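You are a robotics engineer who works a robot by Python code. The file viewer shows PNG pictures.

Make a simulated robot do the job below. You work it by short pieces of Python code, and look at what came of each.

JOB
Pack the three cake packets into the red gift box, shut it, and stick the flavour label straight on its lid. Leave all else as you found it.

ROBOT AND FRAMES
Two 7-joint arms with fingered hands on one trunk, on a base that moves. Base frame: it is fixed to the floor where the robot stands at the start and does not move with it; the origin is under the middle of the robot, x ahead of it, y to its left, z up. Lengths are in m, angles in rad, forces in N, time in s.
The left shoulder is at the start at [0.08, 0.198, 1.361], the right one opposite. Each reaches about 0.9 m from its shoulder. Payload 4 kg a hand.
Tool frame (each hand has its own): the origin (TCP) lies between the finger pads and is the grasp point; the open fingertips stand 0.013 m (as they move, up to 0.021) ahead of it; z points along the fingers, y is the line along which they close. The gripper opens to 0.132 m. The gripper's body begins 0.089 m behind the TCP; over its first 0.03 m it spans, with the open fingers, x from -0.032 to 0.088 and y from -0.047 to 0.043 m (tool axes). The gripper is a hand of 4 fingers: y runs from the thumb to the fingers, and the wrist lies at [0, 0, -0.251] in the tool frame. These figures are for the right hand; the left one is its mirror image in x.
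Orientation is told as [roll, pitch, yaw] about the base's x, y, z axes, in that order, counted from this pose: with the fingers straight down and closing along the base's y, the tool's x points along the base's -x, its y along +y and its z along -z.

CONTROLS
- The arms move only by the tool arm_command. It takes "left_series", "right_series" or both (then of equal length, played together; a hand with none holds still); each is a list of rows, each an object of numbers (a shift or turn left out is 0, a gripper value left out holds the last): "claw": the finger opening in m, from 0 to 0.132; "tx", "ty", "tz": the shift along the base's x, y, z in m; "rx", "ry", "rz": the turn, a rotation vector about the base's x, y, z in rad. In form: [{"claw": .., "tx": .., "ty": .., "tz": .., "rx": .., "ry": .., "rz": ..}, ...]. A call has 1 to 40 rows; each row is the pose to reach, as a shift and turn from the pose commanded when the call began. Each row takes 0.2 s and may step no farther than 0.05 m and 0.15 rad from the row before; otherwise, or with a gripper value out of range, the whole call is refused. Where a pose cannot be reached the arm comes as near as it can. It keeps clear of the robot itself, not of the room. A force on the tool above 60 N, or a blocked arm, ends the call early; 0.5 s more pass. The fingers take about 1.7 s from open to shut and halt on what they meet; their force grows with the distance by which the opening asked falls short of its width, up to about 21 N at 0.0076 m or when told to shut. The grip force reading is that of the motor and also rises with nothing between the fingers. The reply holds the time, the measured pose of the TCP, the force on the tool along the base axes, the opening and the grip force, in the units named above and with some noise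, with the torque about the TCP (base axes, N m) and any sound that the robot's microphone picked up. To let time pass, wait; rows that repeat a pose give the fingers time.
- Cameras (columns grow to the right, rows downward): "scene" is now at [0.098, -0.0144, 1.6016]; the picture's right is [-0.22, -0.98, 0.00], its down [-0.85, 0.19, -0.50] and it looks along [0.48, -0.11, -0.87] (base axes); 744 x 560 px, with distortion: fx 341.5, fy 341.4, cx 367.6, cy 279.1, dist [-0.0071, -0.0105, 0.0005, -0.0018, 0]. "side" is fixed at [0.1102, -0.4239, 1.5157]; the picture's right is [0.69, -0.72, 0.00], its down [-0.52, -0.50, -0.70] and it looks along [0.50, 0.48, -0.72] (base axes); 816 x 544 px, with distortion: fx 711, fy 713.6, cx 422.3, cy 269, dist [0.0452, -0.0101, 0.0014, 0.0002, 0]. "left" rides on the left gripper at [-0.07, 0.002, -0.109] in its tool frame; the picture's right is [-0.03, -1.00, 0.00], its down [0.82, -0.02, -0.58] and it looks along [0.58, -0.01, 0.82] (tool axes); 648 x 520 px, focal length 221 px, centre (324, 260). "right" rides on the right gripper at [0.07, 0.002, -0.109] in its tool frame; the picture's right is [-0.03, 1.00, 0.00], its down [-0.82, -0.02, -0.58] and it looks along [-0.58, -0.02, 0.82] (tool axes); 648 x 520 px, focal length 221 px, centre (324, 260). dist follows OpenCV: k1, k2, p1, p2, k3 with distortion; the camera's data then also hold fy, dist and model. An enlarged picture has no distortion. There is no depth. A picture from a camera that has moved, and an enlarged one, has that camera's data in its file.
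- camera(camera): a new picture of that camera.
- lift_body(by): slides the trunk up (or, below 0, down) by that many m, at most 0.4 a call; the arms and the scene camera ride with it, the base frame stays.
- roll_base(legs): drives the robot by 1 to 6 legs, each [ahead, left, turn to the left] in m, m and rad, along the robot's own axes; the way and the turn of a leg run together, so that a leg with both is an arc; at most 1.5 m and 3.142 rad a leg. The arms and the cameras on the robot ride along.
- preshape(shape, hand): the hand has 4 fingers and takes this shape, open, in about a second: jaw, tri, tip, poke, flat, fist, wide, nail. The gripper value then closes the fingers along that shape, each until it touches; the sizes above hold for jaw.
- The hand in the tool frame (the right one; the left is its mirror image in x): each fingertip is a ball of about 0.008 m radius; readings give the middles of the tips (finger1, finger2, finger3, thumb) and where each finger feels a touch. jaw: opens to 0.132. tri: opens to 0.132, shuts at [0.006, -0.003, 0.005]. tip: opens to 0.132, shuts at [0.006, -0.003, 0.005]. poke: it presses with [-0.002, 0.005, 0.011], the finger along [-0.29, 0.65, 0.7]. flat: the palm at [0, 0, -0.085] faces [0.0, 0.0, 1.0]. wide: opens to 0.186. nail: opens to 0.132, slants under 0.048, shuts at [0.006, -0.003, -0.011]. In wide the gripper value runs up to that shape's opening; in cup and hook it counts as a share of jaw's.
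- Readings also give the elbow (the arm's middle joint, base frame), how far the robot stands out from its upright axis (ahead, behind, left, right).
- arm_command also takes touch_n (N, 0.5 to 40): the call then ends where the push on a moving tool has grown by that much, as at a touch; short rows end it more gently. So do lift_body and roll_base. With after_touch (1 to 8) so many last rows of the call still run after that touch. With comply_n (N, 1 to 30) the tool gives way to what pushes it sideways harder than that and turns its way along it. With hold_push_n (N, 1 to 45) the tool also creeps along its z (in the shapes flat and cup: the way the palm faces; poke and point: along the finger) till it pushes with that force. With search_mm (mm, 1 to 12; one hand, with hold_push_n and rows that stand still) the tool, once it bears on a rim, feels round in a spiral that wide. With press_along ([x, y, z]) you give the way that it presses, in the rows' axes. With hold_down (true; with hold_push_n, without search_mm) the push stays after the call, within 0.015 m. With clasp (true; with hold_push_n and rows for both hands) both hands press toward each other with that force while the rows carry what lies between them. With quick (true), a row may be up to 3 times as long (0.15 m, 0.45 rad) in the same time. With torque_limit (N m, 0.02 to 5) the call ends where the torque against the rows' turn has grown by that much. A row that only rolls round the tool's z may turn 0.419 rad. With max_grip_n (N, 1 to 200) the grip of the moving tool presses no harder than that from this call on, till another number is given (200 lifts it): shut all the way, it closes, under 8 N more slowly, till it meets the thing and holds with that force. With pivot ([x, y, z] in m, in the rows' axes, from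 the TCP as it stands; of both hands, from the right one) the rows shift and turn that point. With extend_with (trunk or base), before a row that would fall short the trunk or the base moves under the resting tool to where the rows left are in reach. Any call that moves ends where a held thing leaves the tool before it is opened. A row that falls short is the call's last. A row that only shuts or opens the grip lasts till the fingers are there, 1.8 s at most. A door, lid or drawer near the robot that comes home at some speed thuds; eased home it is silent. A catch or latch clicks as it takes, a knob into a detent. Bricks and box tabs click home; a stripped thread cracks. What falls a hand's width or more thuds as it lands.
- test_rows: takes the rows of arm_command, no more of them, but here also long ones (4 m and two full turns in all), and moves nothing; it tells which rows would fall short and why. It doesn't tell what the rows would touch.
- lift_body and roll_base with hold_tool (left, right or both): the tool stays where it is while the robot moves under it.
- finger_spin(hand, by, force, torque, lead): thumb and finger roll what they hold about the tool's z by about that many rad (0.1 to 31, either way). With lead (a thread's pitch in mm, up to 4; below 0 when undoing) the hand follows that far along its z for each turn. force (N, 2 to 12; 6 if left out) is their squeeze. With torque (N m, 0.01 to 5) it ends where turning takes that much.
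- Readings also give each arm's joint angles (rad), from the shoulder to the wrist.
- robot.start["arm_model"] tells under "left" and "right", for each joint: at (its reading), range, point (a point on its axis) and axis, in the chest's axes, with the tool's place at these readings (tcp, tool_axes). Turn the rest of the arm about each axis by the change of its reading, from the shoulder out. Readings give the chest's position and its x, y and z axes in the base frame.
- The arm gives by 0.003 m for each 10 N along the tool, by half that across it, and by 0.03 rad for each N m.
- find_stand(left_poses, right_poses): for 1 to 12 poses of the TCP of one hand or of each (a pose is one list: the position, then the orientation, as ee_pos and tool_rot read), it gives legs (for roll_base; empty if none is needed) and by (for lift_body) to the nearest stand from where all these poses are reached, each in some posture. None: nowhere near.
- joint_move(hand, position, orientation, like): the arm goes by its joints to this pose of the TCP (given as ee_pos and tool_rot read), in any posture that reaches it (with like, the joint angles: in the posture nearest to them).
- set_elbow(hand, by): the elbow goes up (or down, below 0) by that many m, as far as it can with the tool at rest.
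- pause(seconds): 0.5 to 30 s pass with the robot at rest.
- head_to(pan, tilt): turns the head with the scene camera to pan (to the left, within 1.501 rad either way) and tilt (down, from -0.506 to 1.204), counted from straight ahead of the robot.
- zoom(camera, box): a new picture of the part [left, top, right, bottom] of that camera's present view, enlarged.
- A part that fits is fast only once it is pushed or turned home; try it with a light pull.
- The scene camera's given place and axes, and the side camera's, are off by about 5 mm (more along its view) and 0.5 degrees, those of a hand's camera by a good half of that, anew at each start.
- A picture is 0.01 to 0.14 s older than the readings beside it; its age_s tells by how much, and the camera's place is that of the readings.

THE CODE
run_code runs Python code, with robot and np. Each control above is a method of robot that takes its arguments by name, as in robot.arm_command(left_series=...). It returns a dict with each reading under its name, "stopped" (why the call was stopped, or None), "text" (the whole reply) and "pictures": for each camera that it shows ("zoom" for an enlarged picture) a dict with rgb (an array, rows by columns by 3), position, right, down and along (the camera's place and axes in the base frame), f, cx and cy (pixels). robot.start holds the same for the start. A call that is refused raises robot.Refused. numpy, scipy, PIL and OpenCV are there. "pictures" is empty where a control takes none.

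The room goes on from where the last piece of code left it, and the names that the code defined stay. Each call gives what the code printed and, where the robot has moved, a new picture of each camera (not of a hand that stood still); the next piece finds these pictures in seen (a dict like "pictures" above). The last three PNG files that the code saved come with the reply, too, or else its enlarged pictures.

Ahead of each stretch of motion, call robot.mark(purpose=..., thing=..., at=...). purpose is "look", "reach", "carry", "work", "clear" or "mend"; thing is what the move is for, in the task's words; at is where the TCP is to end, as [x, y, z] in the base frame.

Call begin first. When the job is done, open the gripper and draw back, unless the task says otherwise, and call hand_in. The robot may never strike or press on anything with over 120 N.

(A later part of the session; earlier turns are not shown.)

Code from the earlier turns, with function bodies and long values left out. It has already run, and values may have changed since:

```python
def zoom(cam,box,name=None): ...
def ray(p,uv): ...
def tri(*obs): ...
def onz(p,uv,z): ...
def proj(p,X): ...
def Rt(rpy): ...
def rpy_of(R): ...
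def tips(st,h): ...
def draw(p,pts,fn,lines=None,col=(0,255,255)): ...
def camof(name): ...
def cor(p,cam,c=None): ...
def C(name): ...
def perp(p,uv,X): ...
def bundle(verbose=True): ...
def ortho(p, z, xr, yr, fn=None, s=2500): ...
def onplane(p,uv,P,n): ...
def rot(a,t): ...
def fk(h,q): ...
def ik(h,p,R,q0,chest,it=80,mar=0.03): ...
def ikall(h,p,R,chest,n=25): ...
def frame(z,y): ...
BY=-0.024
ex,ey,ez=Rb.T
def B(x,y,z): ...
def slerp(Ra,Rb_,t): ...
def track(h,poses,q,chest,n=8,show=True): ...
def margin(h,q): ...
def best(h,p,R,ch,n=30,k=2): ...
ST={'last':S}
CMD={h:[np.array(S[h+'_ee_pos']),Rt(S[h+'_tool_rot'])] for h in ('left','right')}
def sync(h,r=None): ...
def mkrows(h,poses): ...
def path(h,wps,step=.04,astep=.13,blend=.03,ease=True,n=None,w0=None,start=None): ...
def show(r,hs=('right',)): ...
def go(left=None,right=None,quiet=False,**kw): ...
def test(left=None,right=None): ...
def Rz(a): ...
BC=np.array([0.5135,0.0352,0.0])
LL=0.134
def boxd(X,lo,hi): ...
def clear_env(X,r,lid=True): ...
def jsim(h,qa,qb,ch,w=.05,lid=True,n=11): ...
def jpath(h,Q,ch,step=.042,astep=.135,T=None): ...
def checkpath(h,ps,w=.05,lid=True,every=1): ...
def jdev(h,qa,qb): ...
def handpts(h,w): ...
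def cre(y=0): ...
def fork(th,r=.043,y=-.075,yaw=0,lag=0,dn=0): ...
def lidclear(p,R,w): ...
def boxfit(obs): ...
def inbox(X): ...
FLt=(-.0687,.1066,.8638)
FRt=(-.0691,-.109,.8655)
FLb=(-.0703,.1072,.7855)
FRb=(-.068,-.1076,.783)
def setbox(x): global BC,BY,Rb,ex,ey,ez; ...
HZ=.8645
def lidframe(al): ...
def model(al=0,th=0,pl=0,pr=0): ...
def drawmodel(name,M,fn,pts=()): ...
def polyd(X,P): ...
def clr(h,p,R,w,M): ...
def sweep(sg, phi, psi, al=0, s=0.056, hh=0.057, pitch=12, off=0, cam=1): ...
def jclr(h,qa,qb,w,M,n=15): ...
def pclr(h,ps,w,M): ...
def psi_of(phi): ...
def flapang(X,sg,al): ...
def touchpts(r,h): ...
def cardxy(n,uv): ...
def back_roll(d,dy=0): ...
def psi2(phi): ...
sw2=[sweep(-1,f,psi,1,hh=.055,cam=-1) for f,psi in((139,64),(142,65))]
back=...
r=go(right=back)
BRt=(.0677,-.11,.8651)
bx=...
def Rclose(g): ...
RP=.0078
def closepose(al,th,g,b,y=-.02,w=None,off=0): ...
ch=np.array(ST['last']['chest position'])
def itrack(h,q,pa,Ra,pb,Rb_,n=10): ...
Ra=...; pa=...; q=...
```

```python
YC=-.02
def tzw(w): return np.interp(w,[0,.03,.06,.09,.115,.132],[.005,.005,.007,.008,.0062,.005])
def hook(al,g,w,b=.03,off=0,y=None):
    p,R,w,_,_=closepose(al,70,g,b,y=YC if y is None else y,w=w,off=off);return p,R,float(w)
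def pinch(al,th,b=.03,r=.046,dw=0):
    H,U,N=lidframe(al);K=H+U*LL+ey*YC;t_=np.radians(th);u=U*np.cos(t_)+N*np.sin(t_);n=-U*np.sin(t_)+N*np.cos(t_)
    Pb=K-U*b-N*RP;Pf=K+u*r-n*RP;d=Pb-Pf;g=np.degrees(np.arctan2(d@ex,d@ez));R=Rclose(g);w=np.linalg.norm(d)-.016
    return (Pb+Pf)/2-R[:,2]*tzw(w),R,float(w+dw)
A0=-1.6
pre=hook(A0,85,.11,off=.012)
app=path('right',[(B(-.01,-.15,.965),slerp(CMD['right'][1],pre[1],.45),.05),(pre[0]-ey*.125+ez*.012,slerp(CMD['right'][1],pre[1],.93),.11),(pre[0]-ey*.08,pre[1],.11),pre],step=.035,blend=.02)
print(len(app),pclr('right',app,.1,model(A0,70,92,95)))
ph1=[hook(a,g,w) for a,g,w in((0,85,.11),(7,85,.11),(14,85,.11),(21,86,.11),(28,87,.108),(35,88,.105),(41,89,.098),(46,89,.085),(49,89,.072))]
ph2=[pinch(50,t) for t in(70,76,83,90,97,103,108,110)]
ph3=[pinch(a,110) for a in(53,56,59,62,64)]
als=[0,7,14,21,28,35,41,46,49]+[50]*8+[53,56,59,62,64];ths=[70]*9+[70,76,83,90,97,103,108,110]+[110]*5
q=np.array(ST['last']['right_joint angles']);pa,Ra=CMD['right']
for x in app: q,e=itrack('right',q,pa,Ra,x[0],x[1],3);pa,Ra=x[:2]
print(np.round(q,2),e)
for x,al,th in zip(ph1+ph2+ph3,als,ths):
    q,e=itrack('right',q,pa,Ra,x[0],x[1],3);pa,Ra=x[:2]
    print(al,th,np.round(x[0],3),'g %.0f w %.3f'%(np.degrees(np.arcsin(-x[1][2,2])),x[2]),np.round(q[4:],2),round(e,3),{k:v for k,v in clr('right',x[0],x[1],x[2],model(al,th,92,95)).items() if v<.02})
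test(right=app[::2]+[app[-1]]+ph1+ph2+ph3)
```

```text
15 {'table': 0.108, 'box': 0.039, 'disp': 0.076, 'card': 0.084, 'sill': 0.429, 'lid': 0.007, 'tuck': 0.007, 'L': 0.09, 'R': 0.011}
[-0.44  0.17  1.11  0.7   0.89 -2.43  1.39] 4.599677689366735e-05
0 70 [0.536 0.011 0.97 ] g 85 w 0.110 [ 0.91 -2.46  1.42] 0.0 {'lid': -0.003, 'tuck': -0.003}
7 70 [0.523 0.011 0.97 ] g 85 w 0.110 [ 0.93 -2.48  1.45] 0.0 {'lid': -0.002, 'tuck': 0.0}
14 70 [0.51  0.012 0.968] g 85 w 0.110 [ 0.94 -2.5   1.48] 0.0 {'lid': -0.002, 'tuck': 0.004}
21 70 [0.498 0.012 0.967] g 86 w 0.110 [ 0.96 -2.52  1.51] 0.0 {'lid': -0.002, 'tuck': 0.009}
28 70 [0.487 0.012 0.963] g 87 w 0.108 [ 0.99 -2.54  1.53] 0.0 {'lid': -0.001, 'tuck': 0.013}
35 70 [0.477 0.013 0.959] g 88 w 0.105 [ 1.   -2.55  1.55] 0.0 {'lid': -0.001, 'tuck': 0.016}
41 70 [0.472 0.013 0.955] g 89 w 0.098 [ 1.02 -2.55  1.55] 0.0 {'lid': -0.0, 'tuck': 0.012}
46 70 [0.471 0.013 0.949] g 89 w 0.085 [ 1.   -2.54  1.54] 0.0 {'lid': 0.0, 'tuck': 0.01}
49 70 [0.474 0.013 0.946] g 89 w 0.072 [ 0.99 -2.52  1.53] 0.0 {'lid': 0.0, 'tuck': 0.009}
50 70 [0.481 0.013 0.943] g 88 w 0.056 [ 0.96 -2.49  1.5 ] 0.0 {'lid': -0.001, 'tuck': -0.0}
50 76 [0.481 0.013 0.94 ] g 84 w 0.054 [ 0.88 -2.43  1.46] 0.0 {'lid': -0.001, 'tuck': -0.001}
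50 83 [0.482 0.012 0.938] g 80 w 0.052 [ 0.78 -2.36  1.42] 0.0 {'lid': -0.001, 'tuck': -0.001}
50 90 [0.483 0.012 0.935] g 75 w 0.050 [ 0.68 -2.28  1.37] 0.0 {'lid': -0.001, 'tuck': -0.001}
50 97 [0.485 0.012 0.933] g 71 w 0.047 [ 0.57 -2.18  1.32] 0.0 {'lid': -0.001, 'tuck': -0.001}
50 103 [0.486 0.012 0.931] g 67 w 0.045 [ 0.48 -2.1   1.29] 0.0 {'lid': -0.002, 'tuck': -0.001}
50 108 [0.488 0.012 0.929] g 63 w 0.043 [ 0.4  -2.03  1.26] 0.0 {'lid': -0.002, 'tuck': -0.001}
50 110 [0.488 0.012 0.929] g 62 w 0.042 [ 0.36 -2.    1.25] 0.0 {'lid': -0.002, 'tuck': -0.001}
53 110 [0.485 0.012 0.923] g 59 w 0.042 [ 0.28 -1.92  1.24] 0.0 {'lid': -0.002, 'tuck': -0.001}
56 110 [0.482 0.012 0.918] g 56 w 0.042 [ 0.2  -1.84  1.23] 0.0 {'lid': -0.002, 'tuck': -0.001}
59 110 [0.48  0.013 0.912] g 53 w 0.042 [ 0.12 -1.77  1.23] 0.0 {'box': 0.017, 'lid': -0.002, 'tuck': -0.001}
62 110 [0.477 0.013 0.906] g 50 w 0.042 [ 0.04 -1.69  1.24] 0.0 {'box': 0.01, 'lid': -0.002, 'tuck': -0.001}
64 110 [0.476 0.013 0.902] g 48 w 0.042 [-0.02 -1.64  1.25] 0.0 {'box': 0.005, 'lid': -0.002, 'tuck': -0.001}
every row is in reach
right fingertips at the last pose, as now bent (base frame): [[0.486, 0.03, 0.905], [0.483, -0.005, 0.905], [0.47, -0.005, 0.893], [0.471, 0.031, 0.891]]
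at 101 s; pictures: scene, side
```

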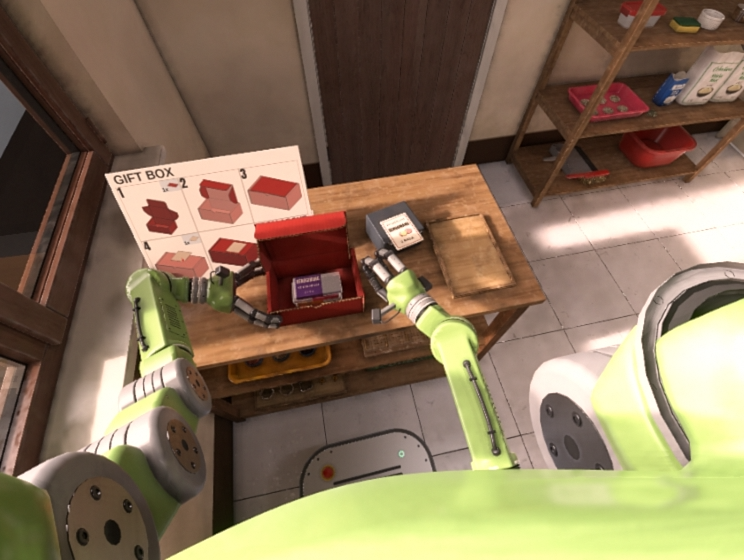

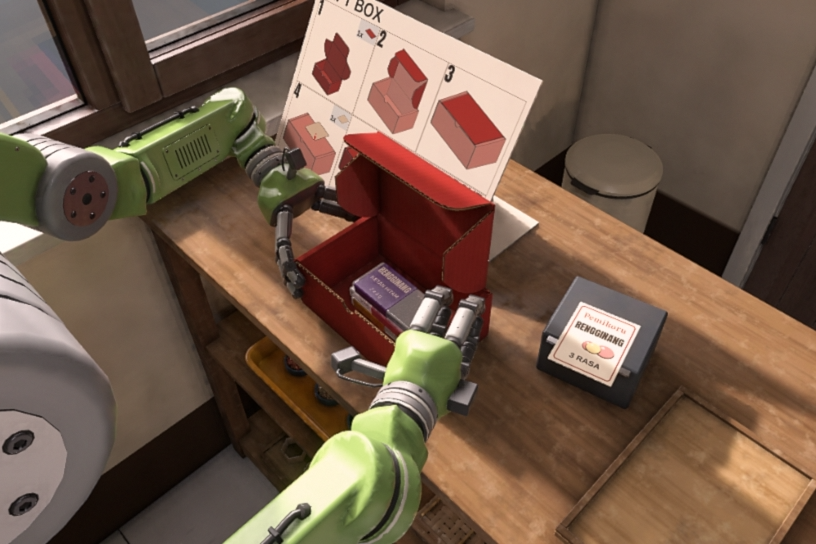

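```python
pre=hook(A0,85,.12,off=.016)
app=path('right',[(B(-.01,-.15,.965),slerp(CMD['right'][1],pre[1],.45),.07),(pre[0]-ey*.125+ez*.012,slerp(CMD['right'][1],pre[1],.93),.12),(pre[0]-ey*.08,pre[1],.12),pre],step=.035,blend=.02)
cl=pclr('right',app,.1,model(A0,70,92,95));print(len(app),cl)
if min(cl.values())>.008:
    robot.mark(purpose='reach',thing='lid of the red gift box',at=list(pre[0]))
    r=go(right=app)
    ph1=[hook(A0,85,.118,off=.005)]+[hook(a,g,w) for a,g,w in((3,85,.115),(9,85,.112),(15,85,.11),(22,86,.11),(29,87,.108),(35,88,.105),(41,89,.098),(46,89,.085),(49,89,.074))]
    robot.mark(purpose='work',thing='lid of the red gift box',at=list(ph1[-1][0]))
    r=go(right=ph1,max_grip_n=14);show(r,('left',))
    M=model(49,70,92,95)
    zoom('side',[270,150,520,410],'d_c1');drawmodel('d_c1',M,'a.png')
    zoom('left',[124,0,564,300],'l_c1');drawmodel('l_c1',M,'b.png')
```

```text
15 {'table': 0.107, 'box': 0.038, 'disp': 0.076, 'card': 0.08, 'sill': 0.428, 'lid': 0.009, 'tuck': 0.009, 'L': 0.09, 'R': 0.015}
t 104.9 stopped stopped in row 15 (left hand): the held thing left the tool; the commanded pose is now the measured one
right p [0.5472, -0.0119, 0.9663] rot [0.084, -0.007, -1.611] F [0.0, -0.9, 0.2] T [-0.03, 0.02, -0.05] w 0.1226 g 0.1 
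   q [-0.401, 0.112, 1.141, 0.742, 0.925, -2.48, 1.393] cmd [ 0.5472 -0.0119  0.9663]
  | left_touch: [-, -, -, [-0.0217, -0.0579, 0.0117]]
  | right_touch: [[0.0245, 0.0711, 0.0057], -, -, -]
  | right joints allow a turn about the tool's z of: [1.745, -4.712]
  | chest position: [0.0021, 0.0011, 1.3097]
  | stopped in row 15 (left hand): the held thing left the tool; the commanded pose is now the measured one
t 107.8 stopped None
right p [0.4733, 0.0153, 0.9462] rot [0.021, -0.002, -1.603] F [0.9, -0.1, -0.6] T [0.01, -0.03, -0.02] w 0.0795 g 0.1 
   q [-0.504, -0.152, 1.339, 0.785, 1.011, -2.55, 1.553] cmd [0.4729 0.0128 0.9458]
  | right joints allow a turn about the tool's z of: [1.571, -4.712]
  | chest position: [0.0046, 0.001, 1.3073]
t 107.8 stopped None
left p [0.5238, 0.1318, 0.8281] rot [-0.006, -1.138, -1.598] F [0.3, 0.7, 0.9] T [0.0, -0.01, 0.01] w 0.1254 g 0.0 
   q [0.344, 0.431, 0.094, 0.853, 1.895, -2.295, 0.496] cmd [0.525  0.1304 0.829 ]
  | right joints allow a turn about the tool's z of: [1.571, -4.712]
  | chest position: [0.0046, 0.001, 1.3073]
at 108 s; pictures: scene, right, left, side, a.png, b.png
```

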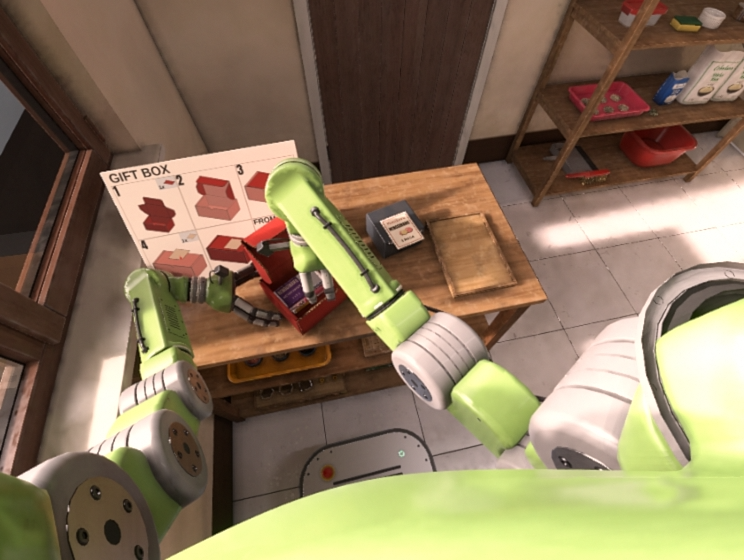

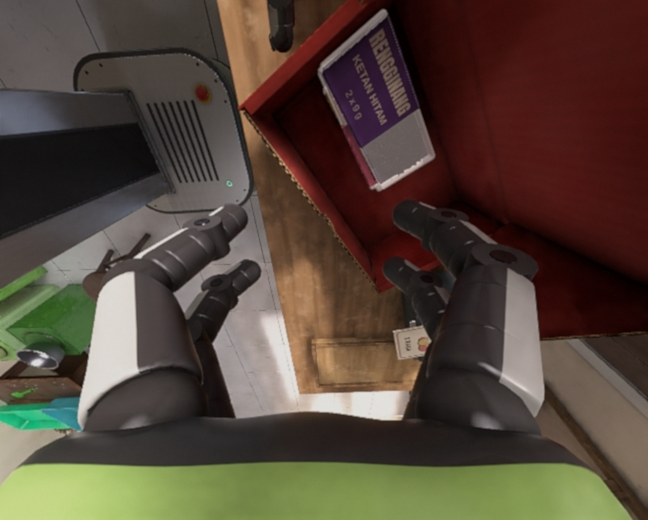

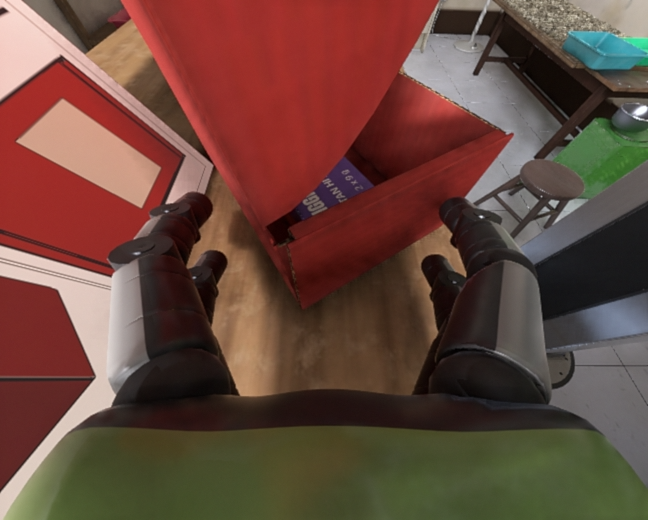

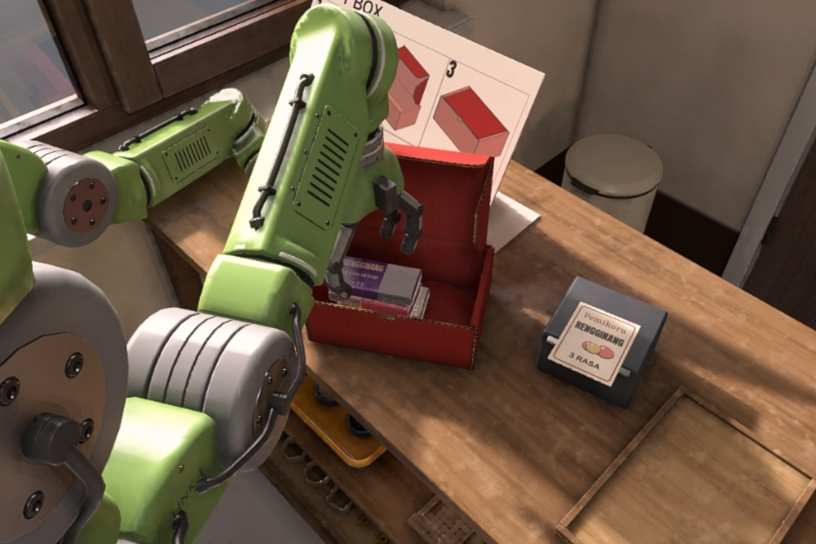

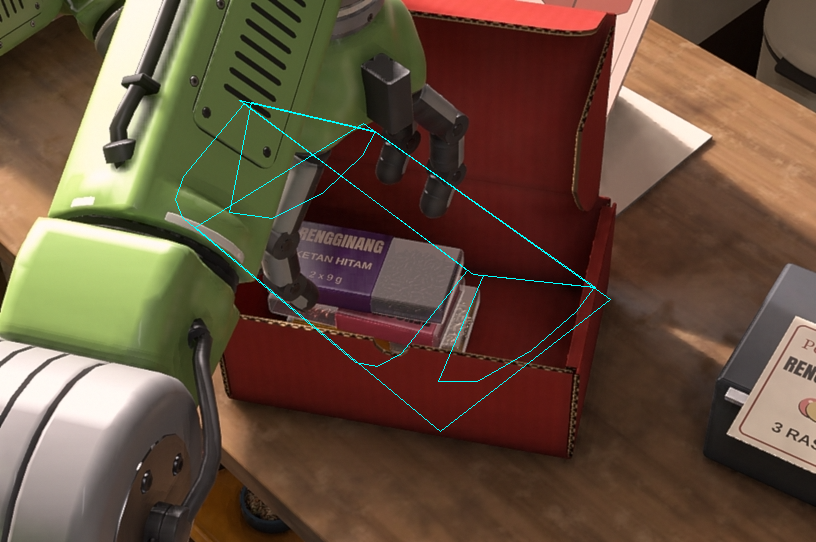

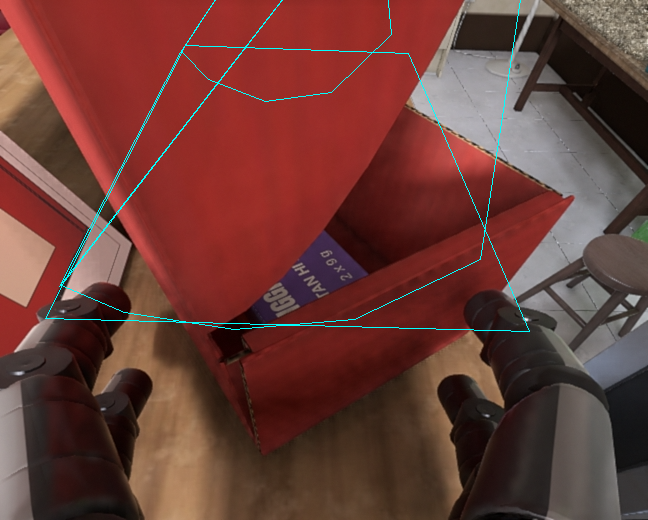

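```python
zoom('side',[290,130,530,390],'d_m1');zoom('scene',[225,200,375,345],'s_m1');zoom('right',[220,0,648,360],'r_m1')
```

```text
at 108 s; pictures: 167_zoom.png, 168_zoom.png, 169_zoom.png
```

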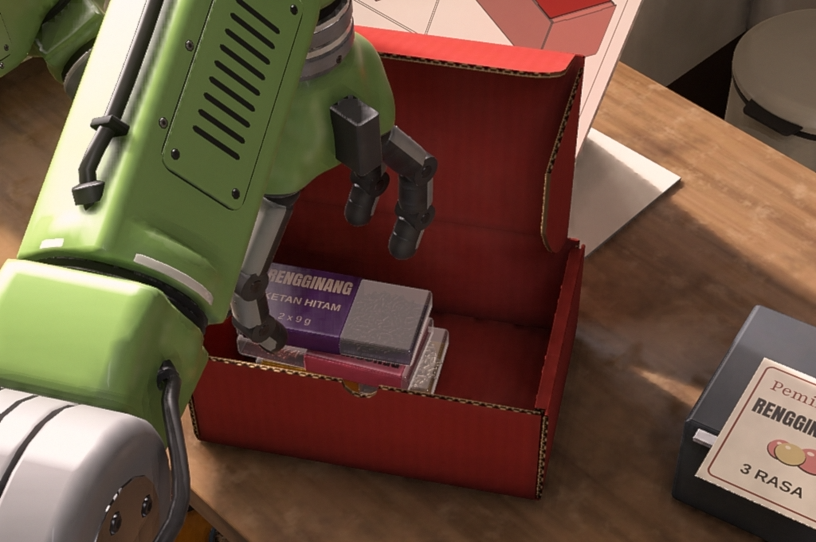

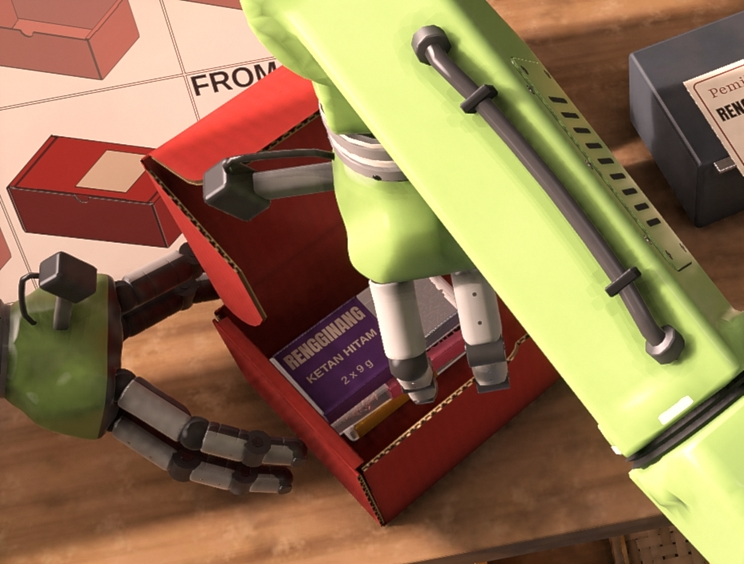

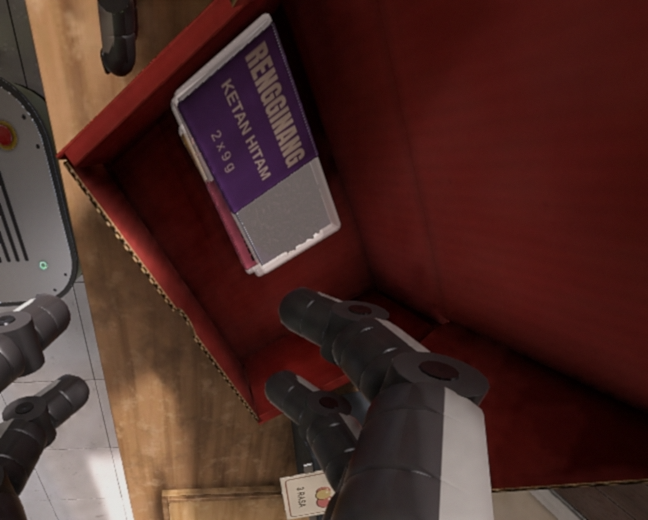

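```python
zoom('side',[420,40,600,280],'d_m2');zoom('scene',[90,125,320,300],'s_m2');zoom('left',[100,0,540,340],'l_m1')
```

```text
at 108 s; pictures: 170_zoom.png, 171_zoom.png, 172_zoom.png
```

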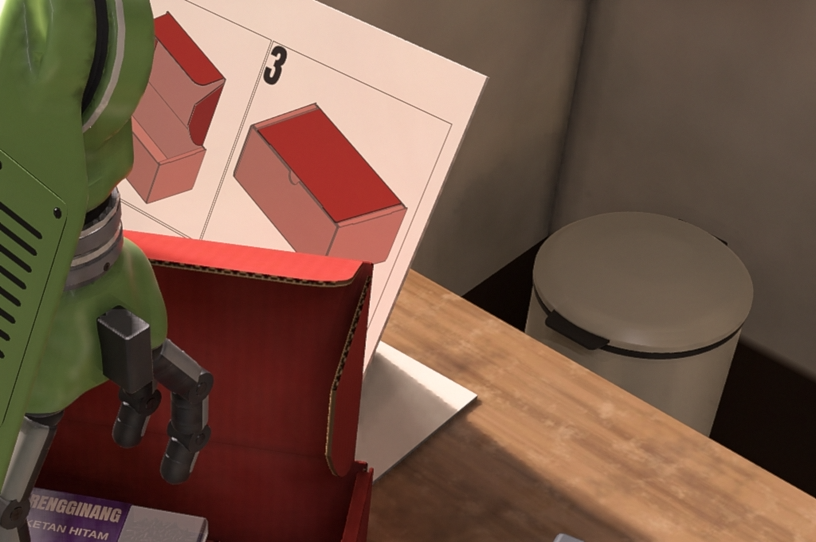

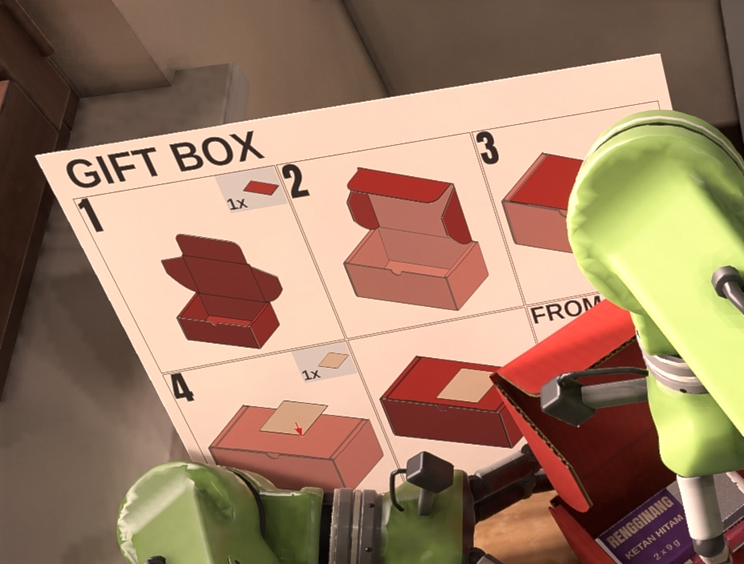

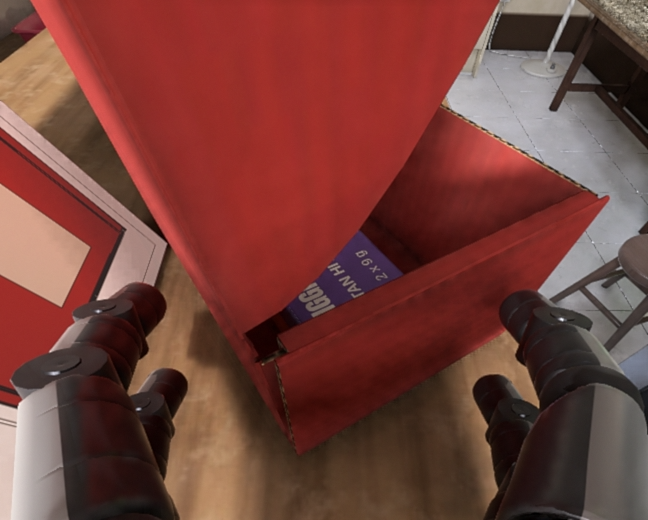

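```python
BY_old,BC_old=BY,BC.copy()
BY=.5
bx=boxfit([('d_m1',(545,412),FRt),('d_m1',(539,498),FRb),('d_m1',(198,438),FLb),('d_m1',(585,246),BRt),('s_m1',(358,472),FLt),('s_m1',(385,525),FLb),('s_m1',(214,321),(.0677,.1095,.865)),('r_m1',(62,159),FLt),('r_m1',(260,421),FRt)])
setbox(bx)
def lidang(X):
    X=inbox(X);return np.round(X,4),round(float(np.degrees(np.arctan2(.0695-X[0],X[2]-HZ))),1)
print('TR',lidang(onplane(C('d_m1'),(584,56),B(0,-.097,0),ey)),'TL',lidang(onplane(C('s_m1'),(141,160),B(0,.097,0),ey)))
print('card TR',tri((C('d_m2'),(487,76)),(C('s_m2'),(659,54))),'was [0.7679 0.0056 1.0451]; TL',onz(C('s_m2'),(35,155),1.045),'was [0.7721 0.4214]')
for u in((172,100),(268,14),(341,226),(260,275)): print('purple',inbox(onz(C('r_m1'),u,.832)))
for u in((431,291),(414,356),(364,280)): print('purple side',inbox(onz(C('d_m1'),u,.832)))
print('yellow',inbox(onz(C('d_m1'),(448,331),.802)),'pink',inbox(onz(C('d_m1'),(436,320),.817)))
M=model(-3,70,92,95);drawmodel('d_m1',M,'a.png');drawmodel('s_m1',M,'b.png')
print(M['rim'])
print(tips(ST['last'],'left'),tips(ST['last'],'right'))
```

```text
box [0.5358 0.0269 0.5453] rms 0.0008897644092962034
TR (array([ 0.0973, -0.097 ,  0.9882]), -12.7) TL (array([0.0828, 0.097 , 1.0014]), -5.5)
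card TR (array([0.7825, 0.0121, 1.0436]), [0.0005, 0.0005]) was [0.7679 0.0056 1.0451]; TL [0.7735 0.429  1.045 ] was [0.7721 0.4214]
purple [-0.0104  0.0981  0.832 ]
purple [0.045  0.0978 0.832 ]
purple [ 0.0438 -0.0133  0.832 ]
purple [-0.0131 -0.012   0.832 ]
purple side [ 0.0403 -0.0177  0.832 ]
purple side [-0.0158 -0.0196  0.832 ]
purple side [0.0407 0.0266 0.832 ]
yellow [ 0.0356 -0.0298  0.802 ] pink [ 0.0299 -0.0232  0.817 ]
[[ 0.5336 -0.1025  0.8645]
 [ 0.42    0.0847  0.8645]
 [ 0.538   0.1563  0.8645]
 [ 0.6516 -0.031   0.8645]]
[[0.5936 0.1161 0.8417]
 [0.594  0.1324 0.8095]
 [0.4528 0.1372 0.8098]
 [0.4527 0.1205 0.8438]] [[ 0.5197  0.032   0.9426]
 [ 0.5184 -0.0039  0.9424]
 [ 0.4263 -0.0024  0.9402]
 [ 0.4264  0.0347  0.9403]]
at 108 s; pictures: a.png, b.png
```

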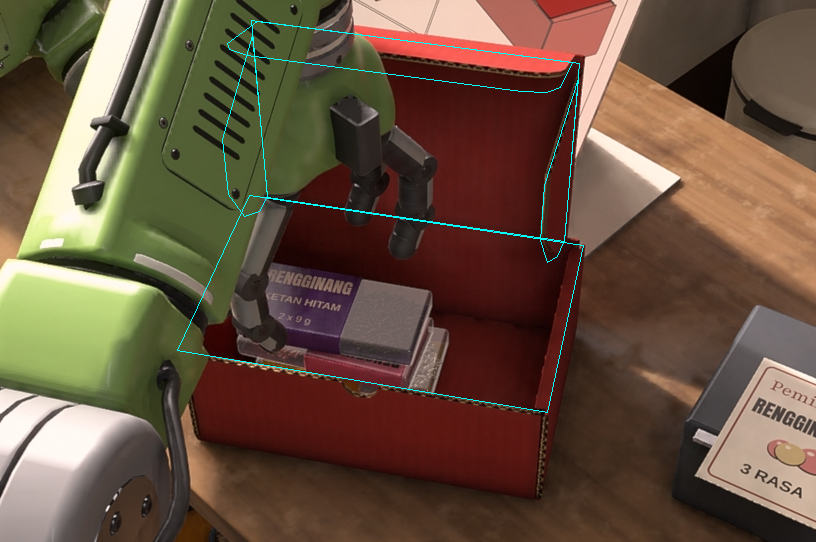

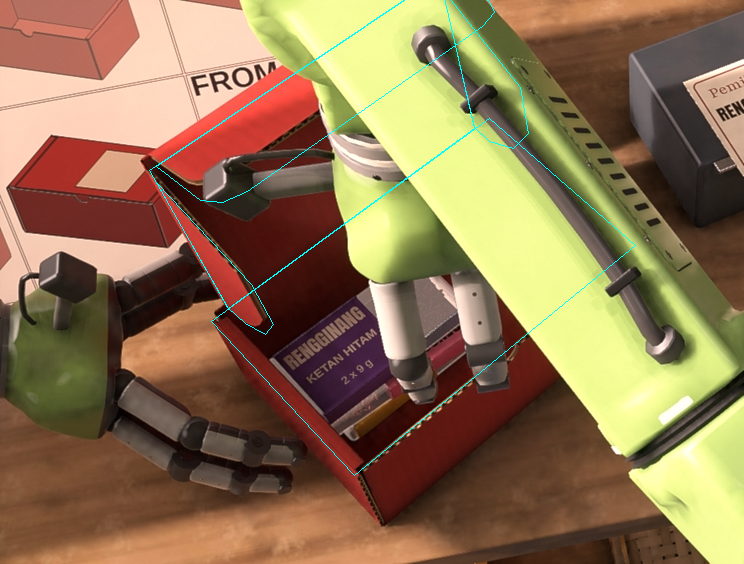

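```python
def handpts(h,w):
    sx=1 if h=='right' else -1
    P=[];t=w/2+.008
    T=[.008,.023,.074,.086,.101]
    pip=np.interp(t,T,[.040,.046,.064,.068,.075]);dip=np.interp(t,T,[.025,.0367,.073,.081,.092]);dz=np.interp(t,T,[0,0,0,-.006,-.016])
    for x in(-.018,.018):
        for s in(-1,1):
            K=np.array([[x,s*t,.006+dz],[x,s*dip,-.017+dz*.8],[x,s*pip,-.049+dz*.4],[x,s*.034,-.087]]);rr=[.009,.010,.0115,.0115]
            for i in range(3):
                for u in(0,.25,.5,.75): P.append((K[i]+(K[i+1]-K[i])*u,rr[i]+(rr[i+1]-rr[i])*u))
    for x in (-.015,.015):
        for y in(-.028,0,.028):
            for z in(-.105,-.125): P.append((np.array([x,y,z]),.02))
    for x in(.035,.05,.073): P.append((np.array([sx*x,0,-.113]),.019))
    P.append((np.array([-sx*.042,0,-.125]),.02))
    for z in(-.16,-.19,-.21): P.append((np.array([0,0,z]),.042))
    P.append((np.array([0,0,-.25]),.058))
    return np.array([p for p,_ in P]),np.array([r for _,r in P])
def dense(h,ps,w0=None,n=4,start=None,lag=2):
    # poses between the rows, with the opening both on time and late
    p,R=start or CMD[h];w=ST['last'][h+'_width'] if w0 is None else w0;out=[];wl=w;hist=[w]*lag
    for x in ps:
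        wn=x[2] if len(x)>2 and x[2] is not None else w
        hist.append(wn);wl2=wl+np.clip(hist[-1-lag]-wl,-.013,.013)
        for t in np.linspace(0,1,n+1)[1:]:
            pp,RR=p+(np.array(x[0])-p)*t,slerp(R,x[1],t)
            out+=[(pp,RR,w+(wn-w)*t),(pp,RR,wl+(wl2-wl)*t)]
        p,R,w,wl=np.array(x[0]),x[1],wn,wl2
    return out
def holdpose(beta=20,d=.092,z=.828):
    b=np.radians(beta);return B(0,d,z),frame(-ey*np.cos(b)-ez*np.sin(b),ex)
BXm=np.array([BC[0],BC[1],BY]);BXgoal=np.array([.513,.035,-.01])
Mm=model(-6,70,92,95)
ph,Rh=holdpose()
pl0,Rl0=CMD['left']
ps=path('left',[(pl0+[-.003,.035,.014],Rl0,.15),(B(.008,.16,.852),slerp(Rl0,Rh,.75),.172),(B(0,.14,.845),Rh,.172)],step=.022,astep=.1,blend=.015)
ps=[(p,R,c) for (p,R,_),c in zip(ps,np.minimum(.125+.014*np.arange(1,len(ps)+1),.172))]
psl=ps;print(len(ps),pclr('left',dense('left',ps),0,Mm))
pin=[(B(0,.125,.84),Rh,.168),(B(0,.108,.834),Rh,.168),(B(0,.098,.83),Rh,.168),(ph,Rh,.168)]
print(pclr('left',dense('left',pin,w0=.172,start=ps[-1][:2]),0,Mm))
# right hand's waiting pose, in the goal frame
setbox(BXgoal);Rd=Rclose(70);pw=B(-.075,.0,.905);setbox(BXm)
pr0,Rr0=CMD['right']
psr=path('right',[(pr0+[-.025,0,-.01],slerp(Rr0,Rd,.4),.05),(pw,Rd,.003)],step=.02,astep=.08)
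print(len(psr),pclr('right',dense('right',psr),0,Mm))
turn=[]
for t in np.linspace(0,1,9):
    x=BXm+(BXgoal-BXm)*np.array([min(1,t*1.6),t,t]);setbox(x);M=model(-6,70,92,95);turn.append(holdpose())
    print(round(t,2),{k:v for k,v in clr('right',pw,Rd,.003,M).items() if v<.05},'left card',clr('left',*turn[-1],.142,M)['card'],'rim x max near card',np.round(M['rim'][2:],3).tolist())
setbox(BXm)
test(left=psl+pin+turn[1:],right=psr)
```

```text
9 {'table': 0.017, 'box': 0.006, 'disp': 0.251, 'card': 0.022, 'sill': 0.069, 'lid': 0.025, 'tuck': 0.063, 'L': 0.033, 'R': 0.137}
{'table': 0.018, 'box': 0.004, 'disp': 0.251, 'card': 0.056, 'sill': 0.087, 'lid': 0.012, 'tuck': 0.102, 'L': 0.012, 'R': 0.179}
6 {'table': 0.097, 'box': 0.023, 'disp': 0.169, 'card': 0.154, 'sill': 0.369, 'lid': 0.076, 'tuck': 0.025, 'L': 0.05, 'R': 0.066}
0.0 {'box': 0.023} left card 0.062 rim x max near card [[0.538, 0.156, 0.864], [0.652, -0.031, 0.864]]
0.12 {'box': 0.023} left card 0.059 rim x max near card [[0.542, 0.157, 0.864], [0.643, -0.038, 0.864]]
0.25 {'box': 0.023} left card 0.055 rim x max near card [[0.547, 0.157, 0.864], [0.633, -0.044, 0.864]]
0.38 {'box': 0.023} left card 0.052 rim x max near card [[0.551, 0.156, 0.864], [0.623, -0.051, 0.864]]
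0.5 {'box': 0.023} left card 0.049 rim x max near card [[0.555, 0.155, 0.864], [0.613, -0.056, 0.864]]
0.62 {'box': 0.023} left card 0.046 rim x max near card [[0.559, 0.153, 0.864], [0.602, -0.062, 0.864]]
0.75 {'box': 0.023} left card 0.039 rim x max near card [[0.567, 0.15, 0.864], [0.595, -0.067, 0.864]]
0.88 {'box': 0.024} left card 0.033 rim x max near card [[0.575, 0.147, 0.864], [0.588, -0.071, 0.864]]
1.0 {'box': 0.025} left card 0.027 rim x max near card [[0.583, 0.144, 0.864], [0.581, -0.075, 0.864]]
every row is in reach
left fingertips at the last pose, as now bent (base frame): [[0.583, 0.115, 0.842], [0.583, 0.129, 0.808], [0.442, 0.129, 0.808], [0.443, 0.116, 0.843]]
right fingertips at the last pose, as now bent (base frame): [[0.484, 0.054, 0.916], [0.484, 0.018, 0.916], [0.398, 0.019, 0.885], [0.396, 0.055, 0.884]]
at 108 s; pictures: scene, side
```

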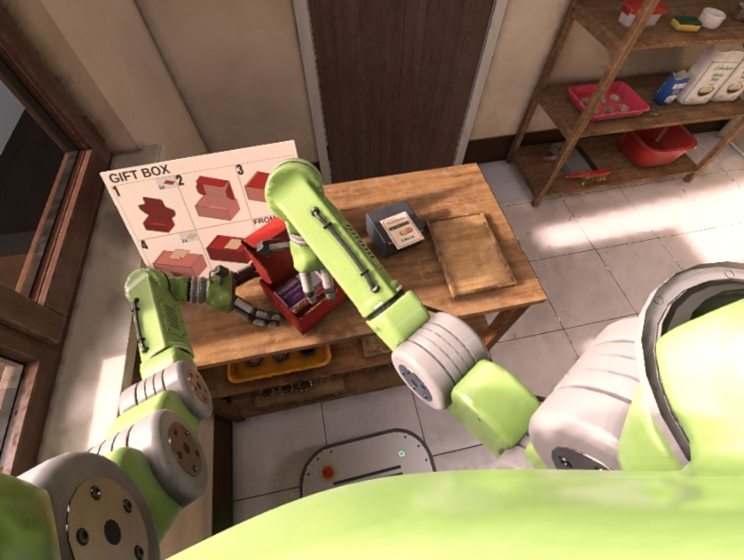

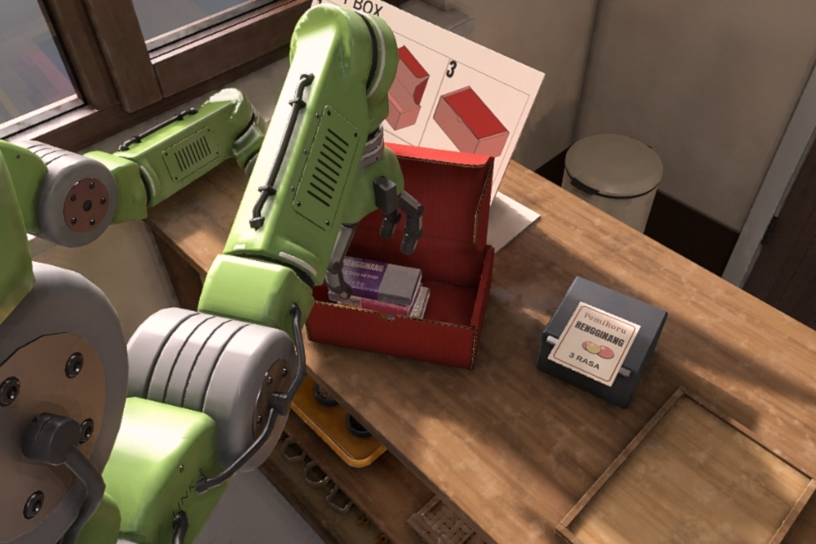

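```python
robot.mark(purpose='mend',thing='red gift box (regrip and turn it back)',at=list(ph))
r=go(left=psl,right=psr)
if not r['stopped']:
    zoom('left',[124,0,564,340],'l_m3');drawmodel('l_m3',Mm,'a.png')
```

```text
t 110.1 stopped None
left p [0.4619, 0.1458, 0.8444] rot [-0.012, -1.224, -1.005] F [-0.7, 0.0, -0.4] T [-0.01, -0.01, 0.0] w 0.1736 g 0.1 
   q [0.529, -0.264, 0.278, 1.517, 1.817, -1.861, 0.564] cmd [0.4632 0.1466 0.845 ]
right p [0.439, 0.0373, 0.9066] rot [0.352, -0.005, -1.577] F [-0.3, 0.4, -0.5] T [-0.01, 0.01, 0.0] w 0.0034 g 0.1 
   q [-0.714, -0.428, 1.129, 1.292, 0.503, -2.135, 1.389] cmd [0.438  0.0357 0.905 ]
  | left joints allow a turn about the tool's z of: [3.491, -2.443]
  | right joints allow a turn about the tool's z of: [1.571, -4.538]
  | chest position: [0.0011, 0.0006, 1.307]
at 110 s; pictures: scene, right, left, side, a.png
```

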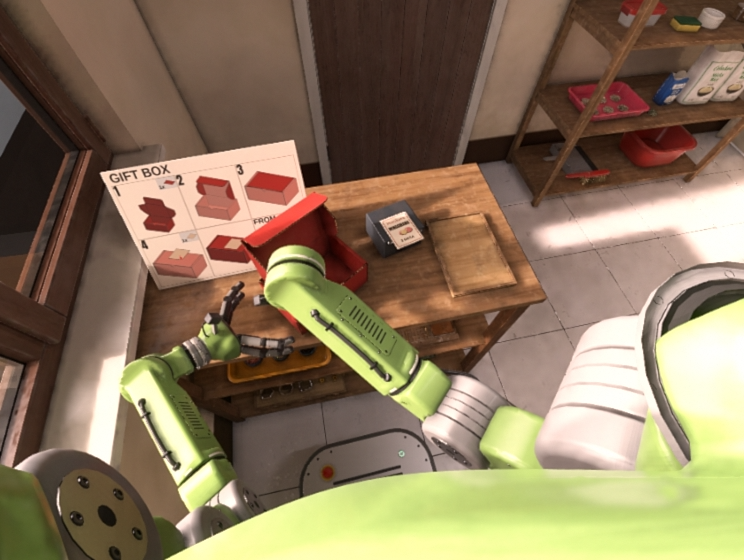

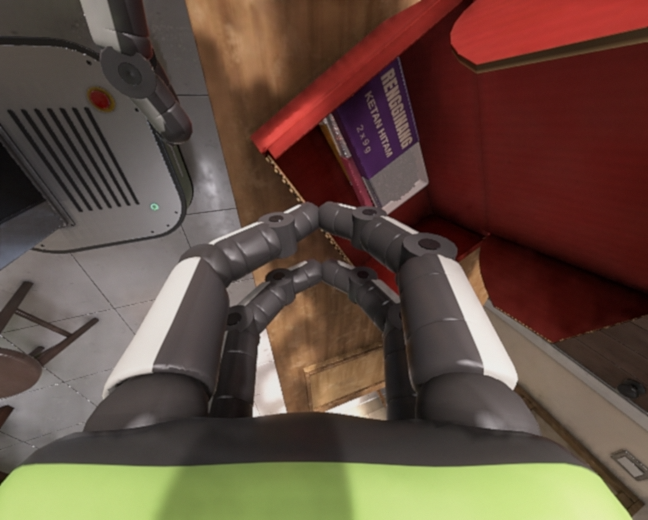

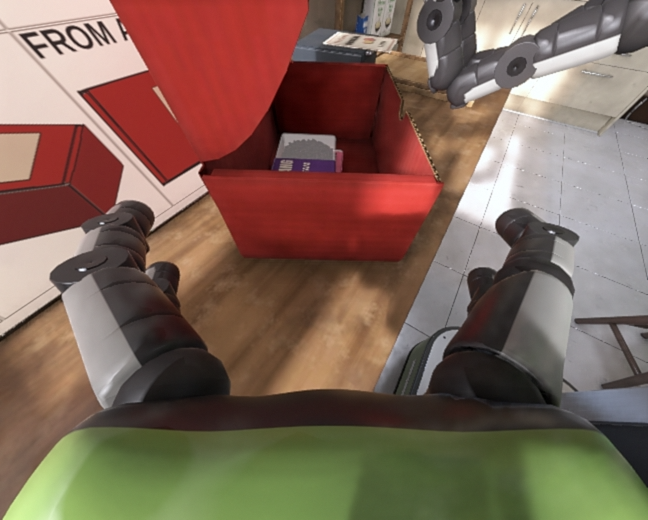

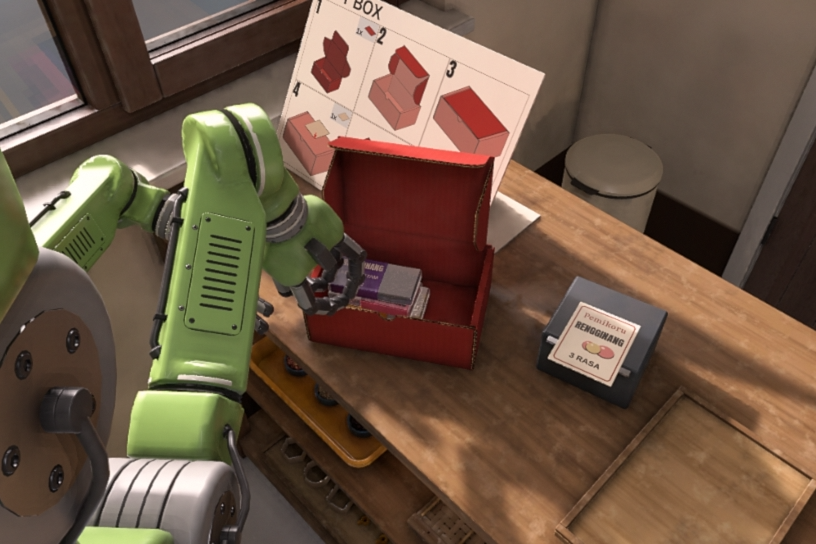

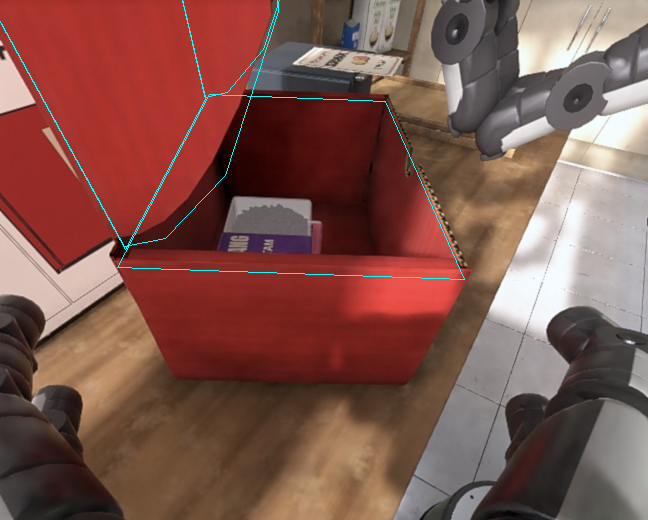

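```python
r=go(left=pin)
if not r['stopped']:
    r=go(left=[(ph,Rh,.125)],max_grip_n=9);print(r['left_fingertips'])
```

```text
t 111.3 stopped None
left p [0.4879, 0.1049, 0.8282] rot [-0.013, -1.225, -1.007] F [-0.2, 0.2, -0.4] T [0.03, 0.0, 0.01] w 0.1674 g 0.1 
   q [0.367, -0.22, 0.241, 1.463, 1.726, -1.637, 0.471] cmd [0.4881 0.1055 0.828 ]
  | left joints allow a turn about the tool's z of: [3.491, -2.618]
  | chest position: [0.0014, 0.0005, 1.307]
t 112.6 stopped None
left p [0.4877, 0.1053, 0.829] rot [-0.011, -1.227, -1.007] F [-0.6, 0.9, 1.5] T [-0.06, -0.04, 0.02] w 0.1467 g 8.9 
   q [0.368, -0.223, 0.241, 1.464, 1.728, -1.635, 0.471] cmd [0.4881 0.1055 0.828 ]
  | left_mean force: [-0.13, 0.36, 0.6]
  | left_touch: [[-0.019, 0.0698, -0.0201], [0.0182, 0.0709, -0.0032], [0.0171, -0.0714, -0.0057], [-0.0198, -0.0706, -0.0201]]
  | right_mean force: [0.13, 0.14, -0.19]
  | left joints allow a turn about the tool's z of: [3.491, -2.618]
  | chest position: [0.001, 0.0006, 1.3071]
[[-0.0177, 0.079, 0.0008], [0.0181, 0.0779, 0.003], [0.0177, -0.0787, 0.0037], [-0.0183, -0.0801, 0.0008]]
at 113 s; pictures: scene, left, side
```

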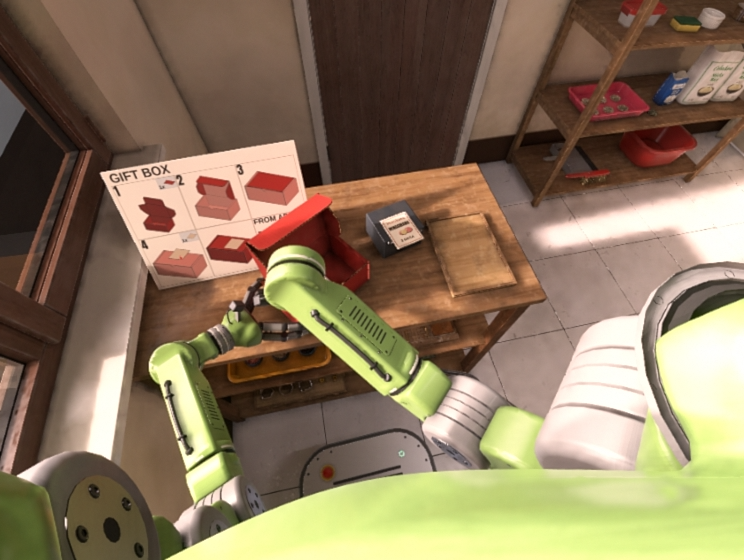

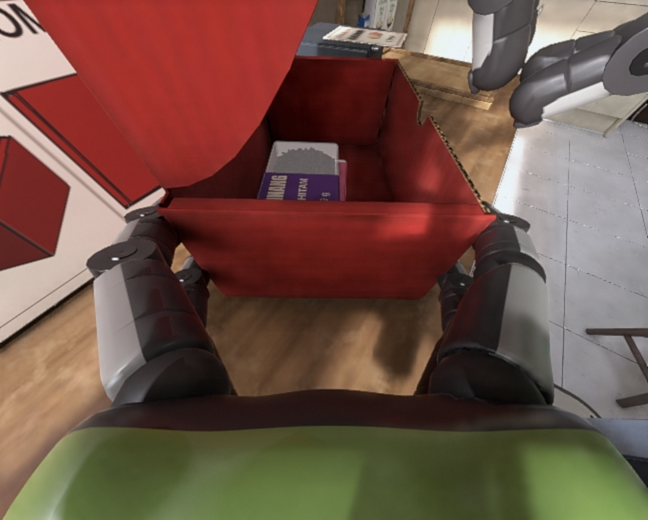

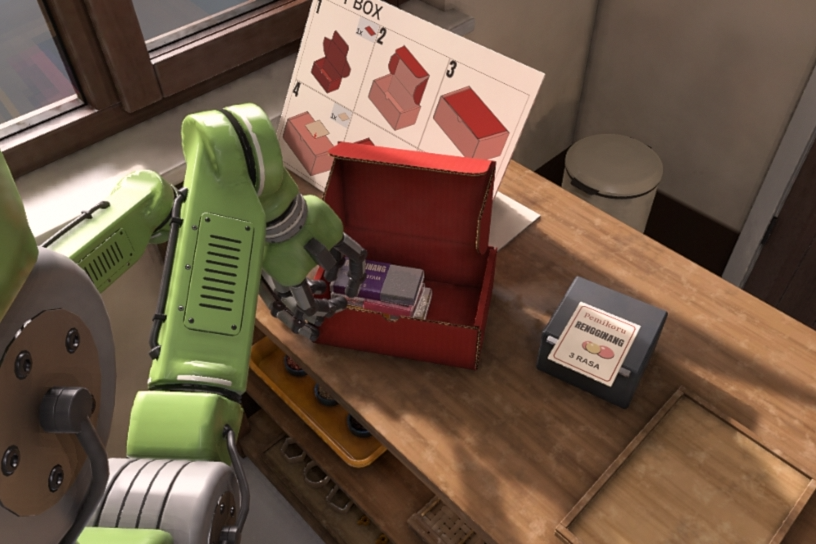

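```python
turn=[]
for t in (.04,.12,.23,.35,.47,.59,.71,.82,.91,.97,1):
    x=BXm+(BXgoal-BXm)*np.array([min(1,t*1.6),t,t]);setbox(x);turn.append(holdpose(z=.8285))
r=go(left=turn)
zoom('side',[270,110,540,410],'d_m4');zoom('scene',[235,195,385,340],'s_m4');zoom('right',[230,0,560,320],'r_m4')
```

```text
t 115.1 stopped None
left p [0.513, 0.1283, 0.8281] rot [0.0, -1.231, -1.573] F [-1.1, -0.8, 3.8] T [-0.05, 0.04, 0.13] w 0.1444 g 8.9 
   q [0.368, 0.387, 0.124, 0.81, 1.972, -2.295, 0.466] cmd [0.5139 0.127  0.8285]
  | left_touch: [[-0.0192, 0.0701, -0.0192], [0.0185, 0.0703, -0.0034], [0.018, -0.0717, -0.0038], [-0.0205, -0.0713, -0.0179]]
  | left joints allow a turn about the tool's z of: [3.491, -2.793]
  | chest position: [0.0014, 0.0015, 1.3078]
at 115 s; pictures: scene, left, side, 182_zoom.png, 183_zoom.png, 184_zoom.png
```

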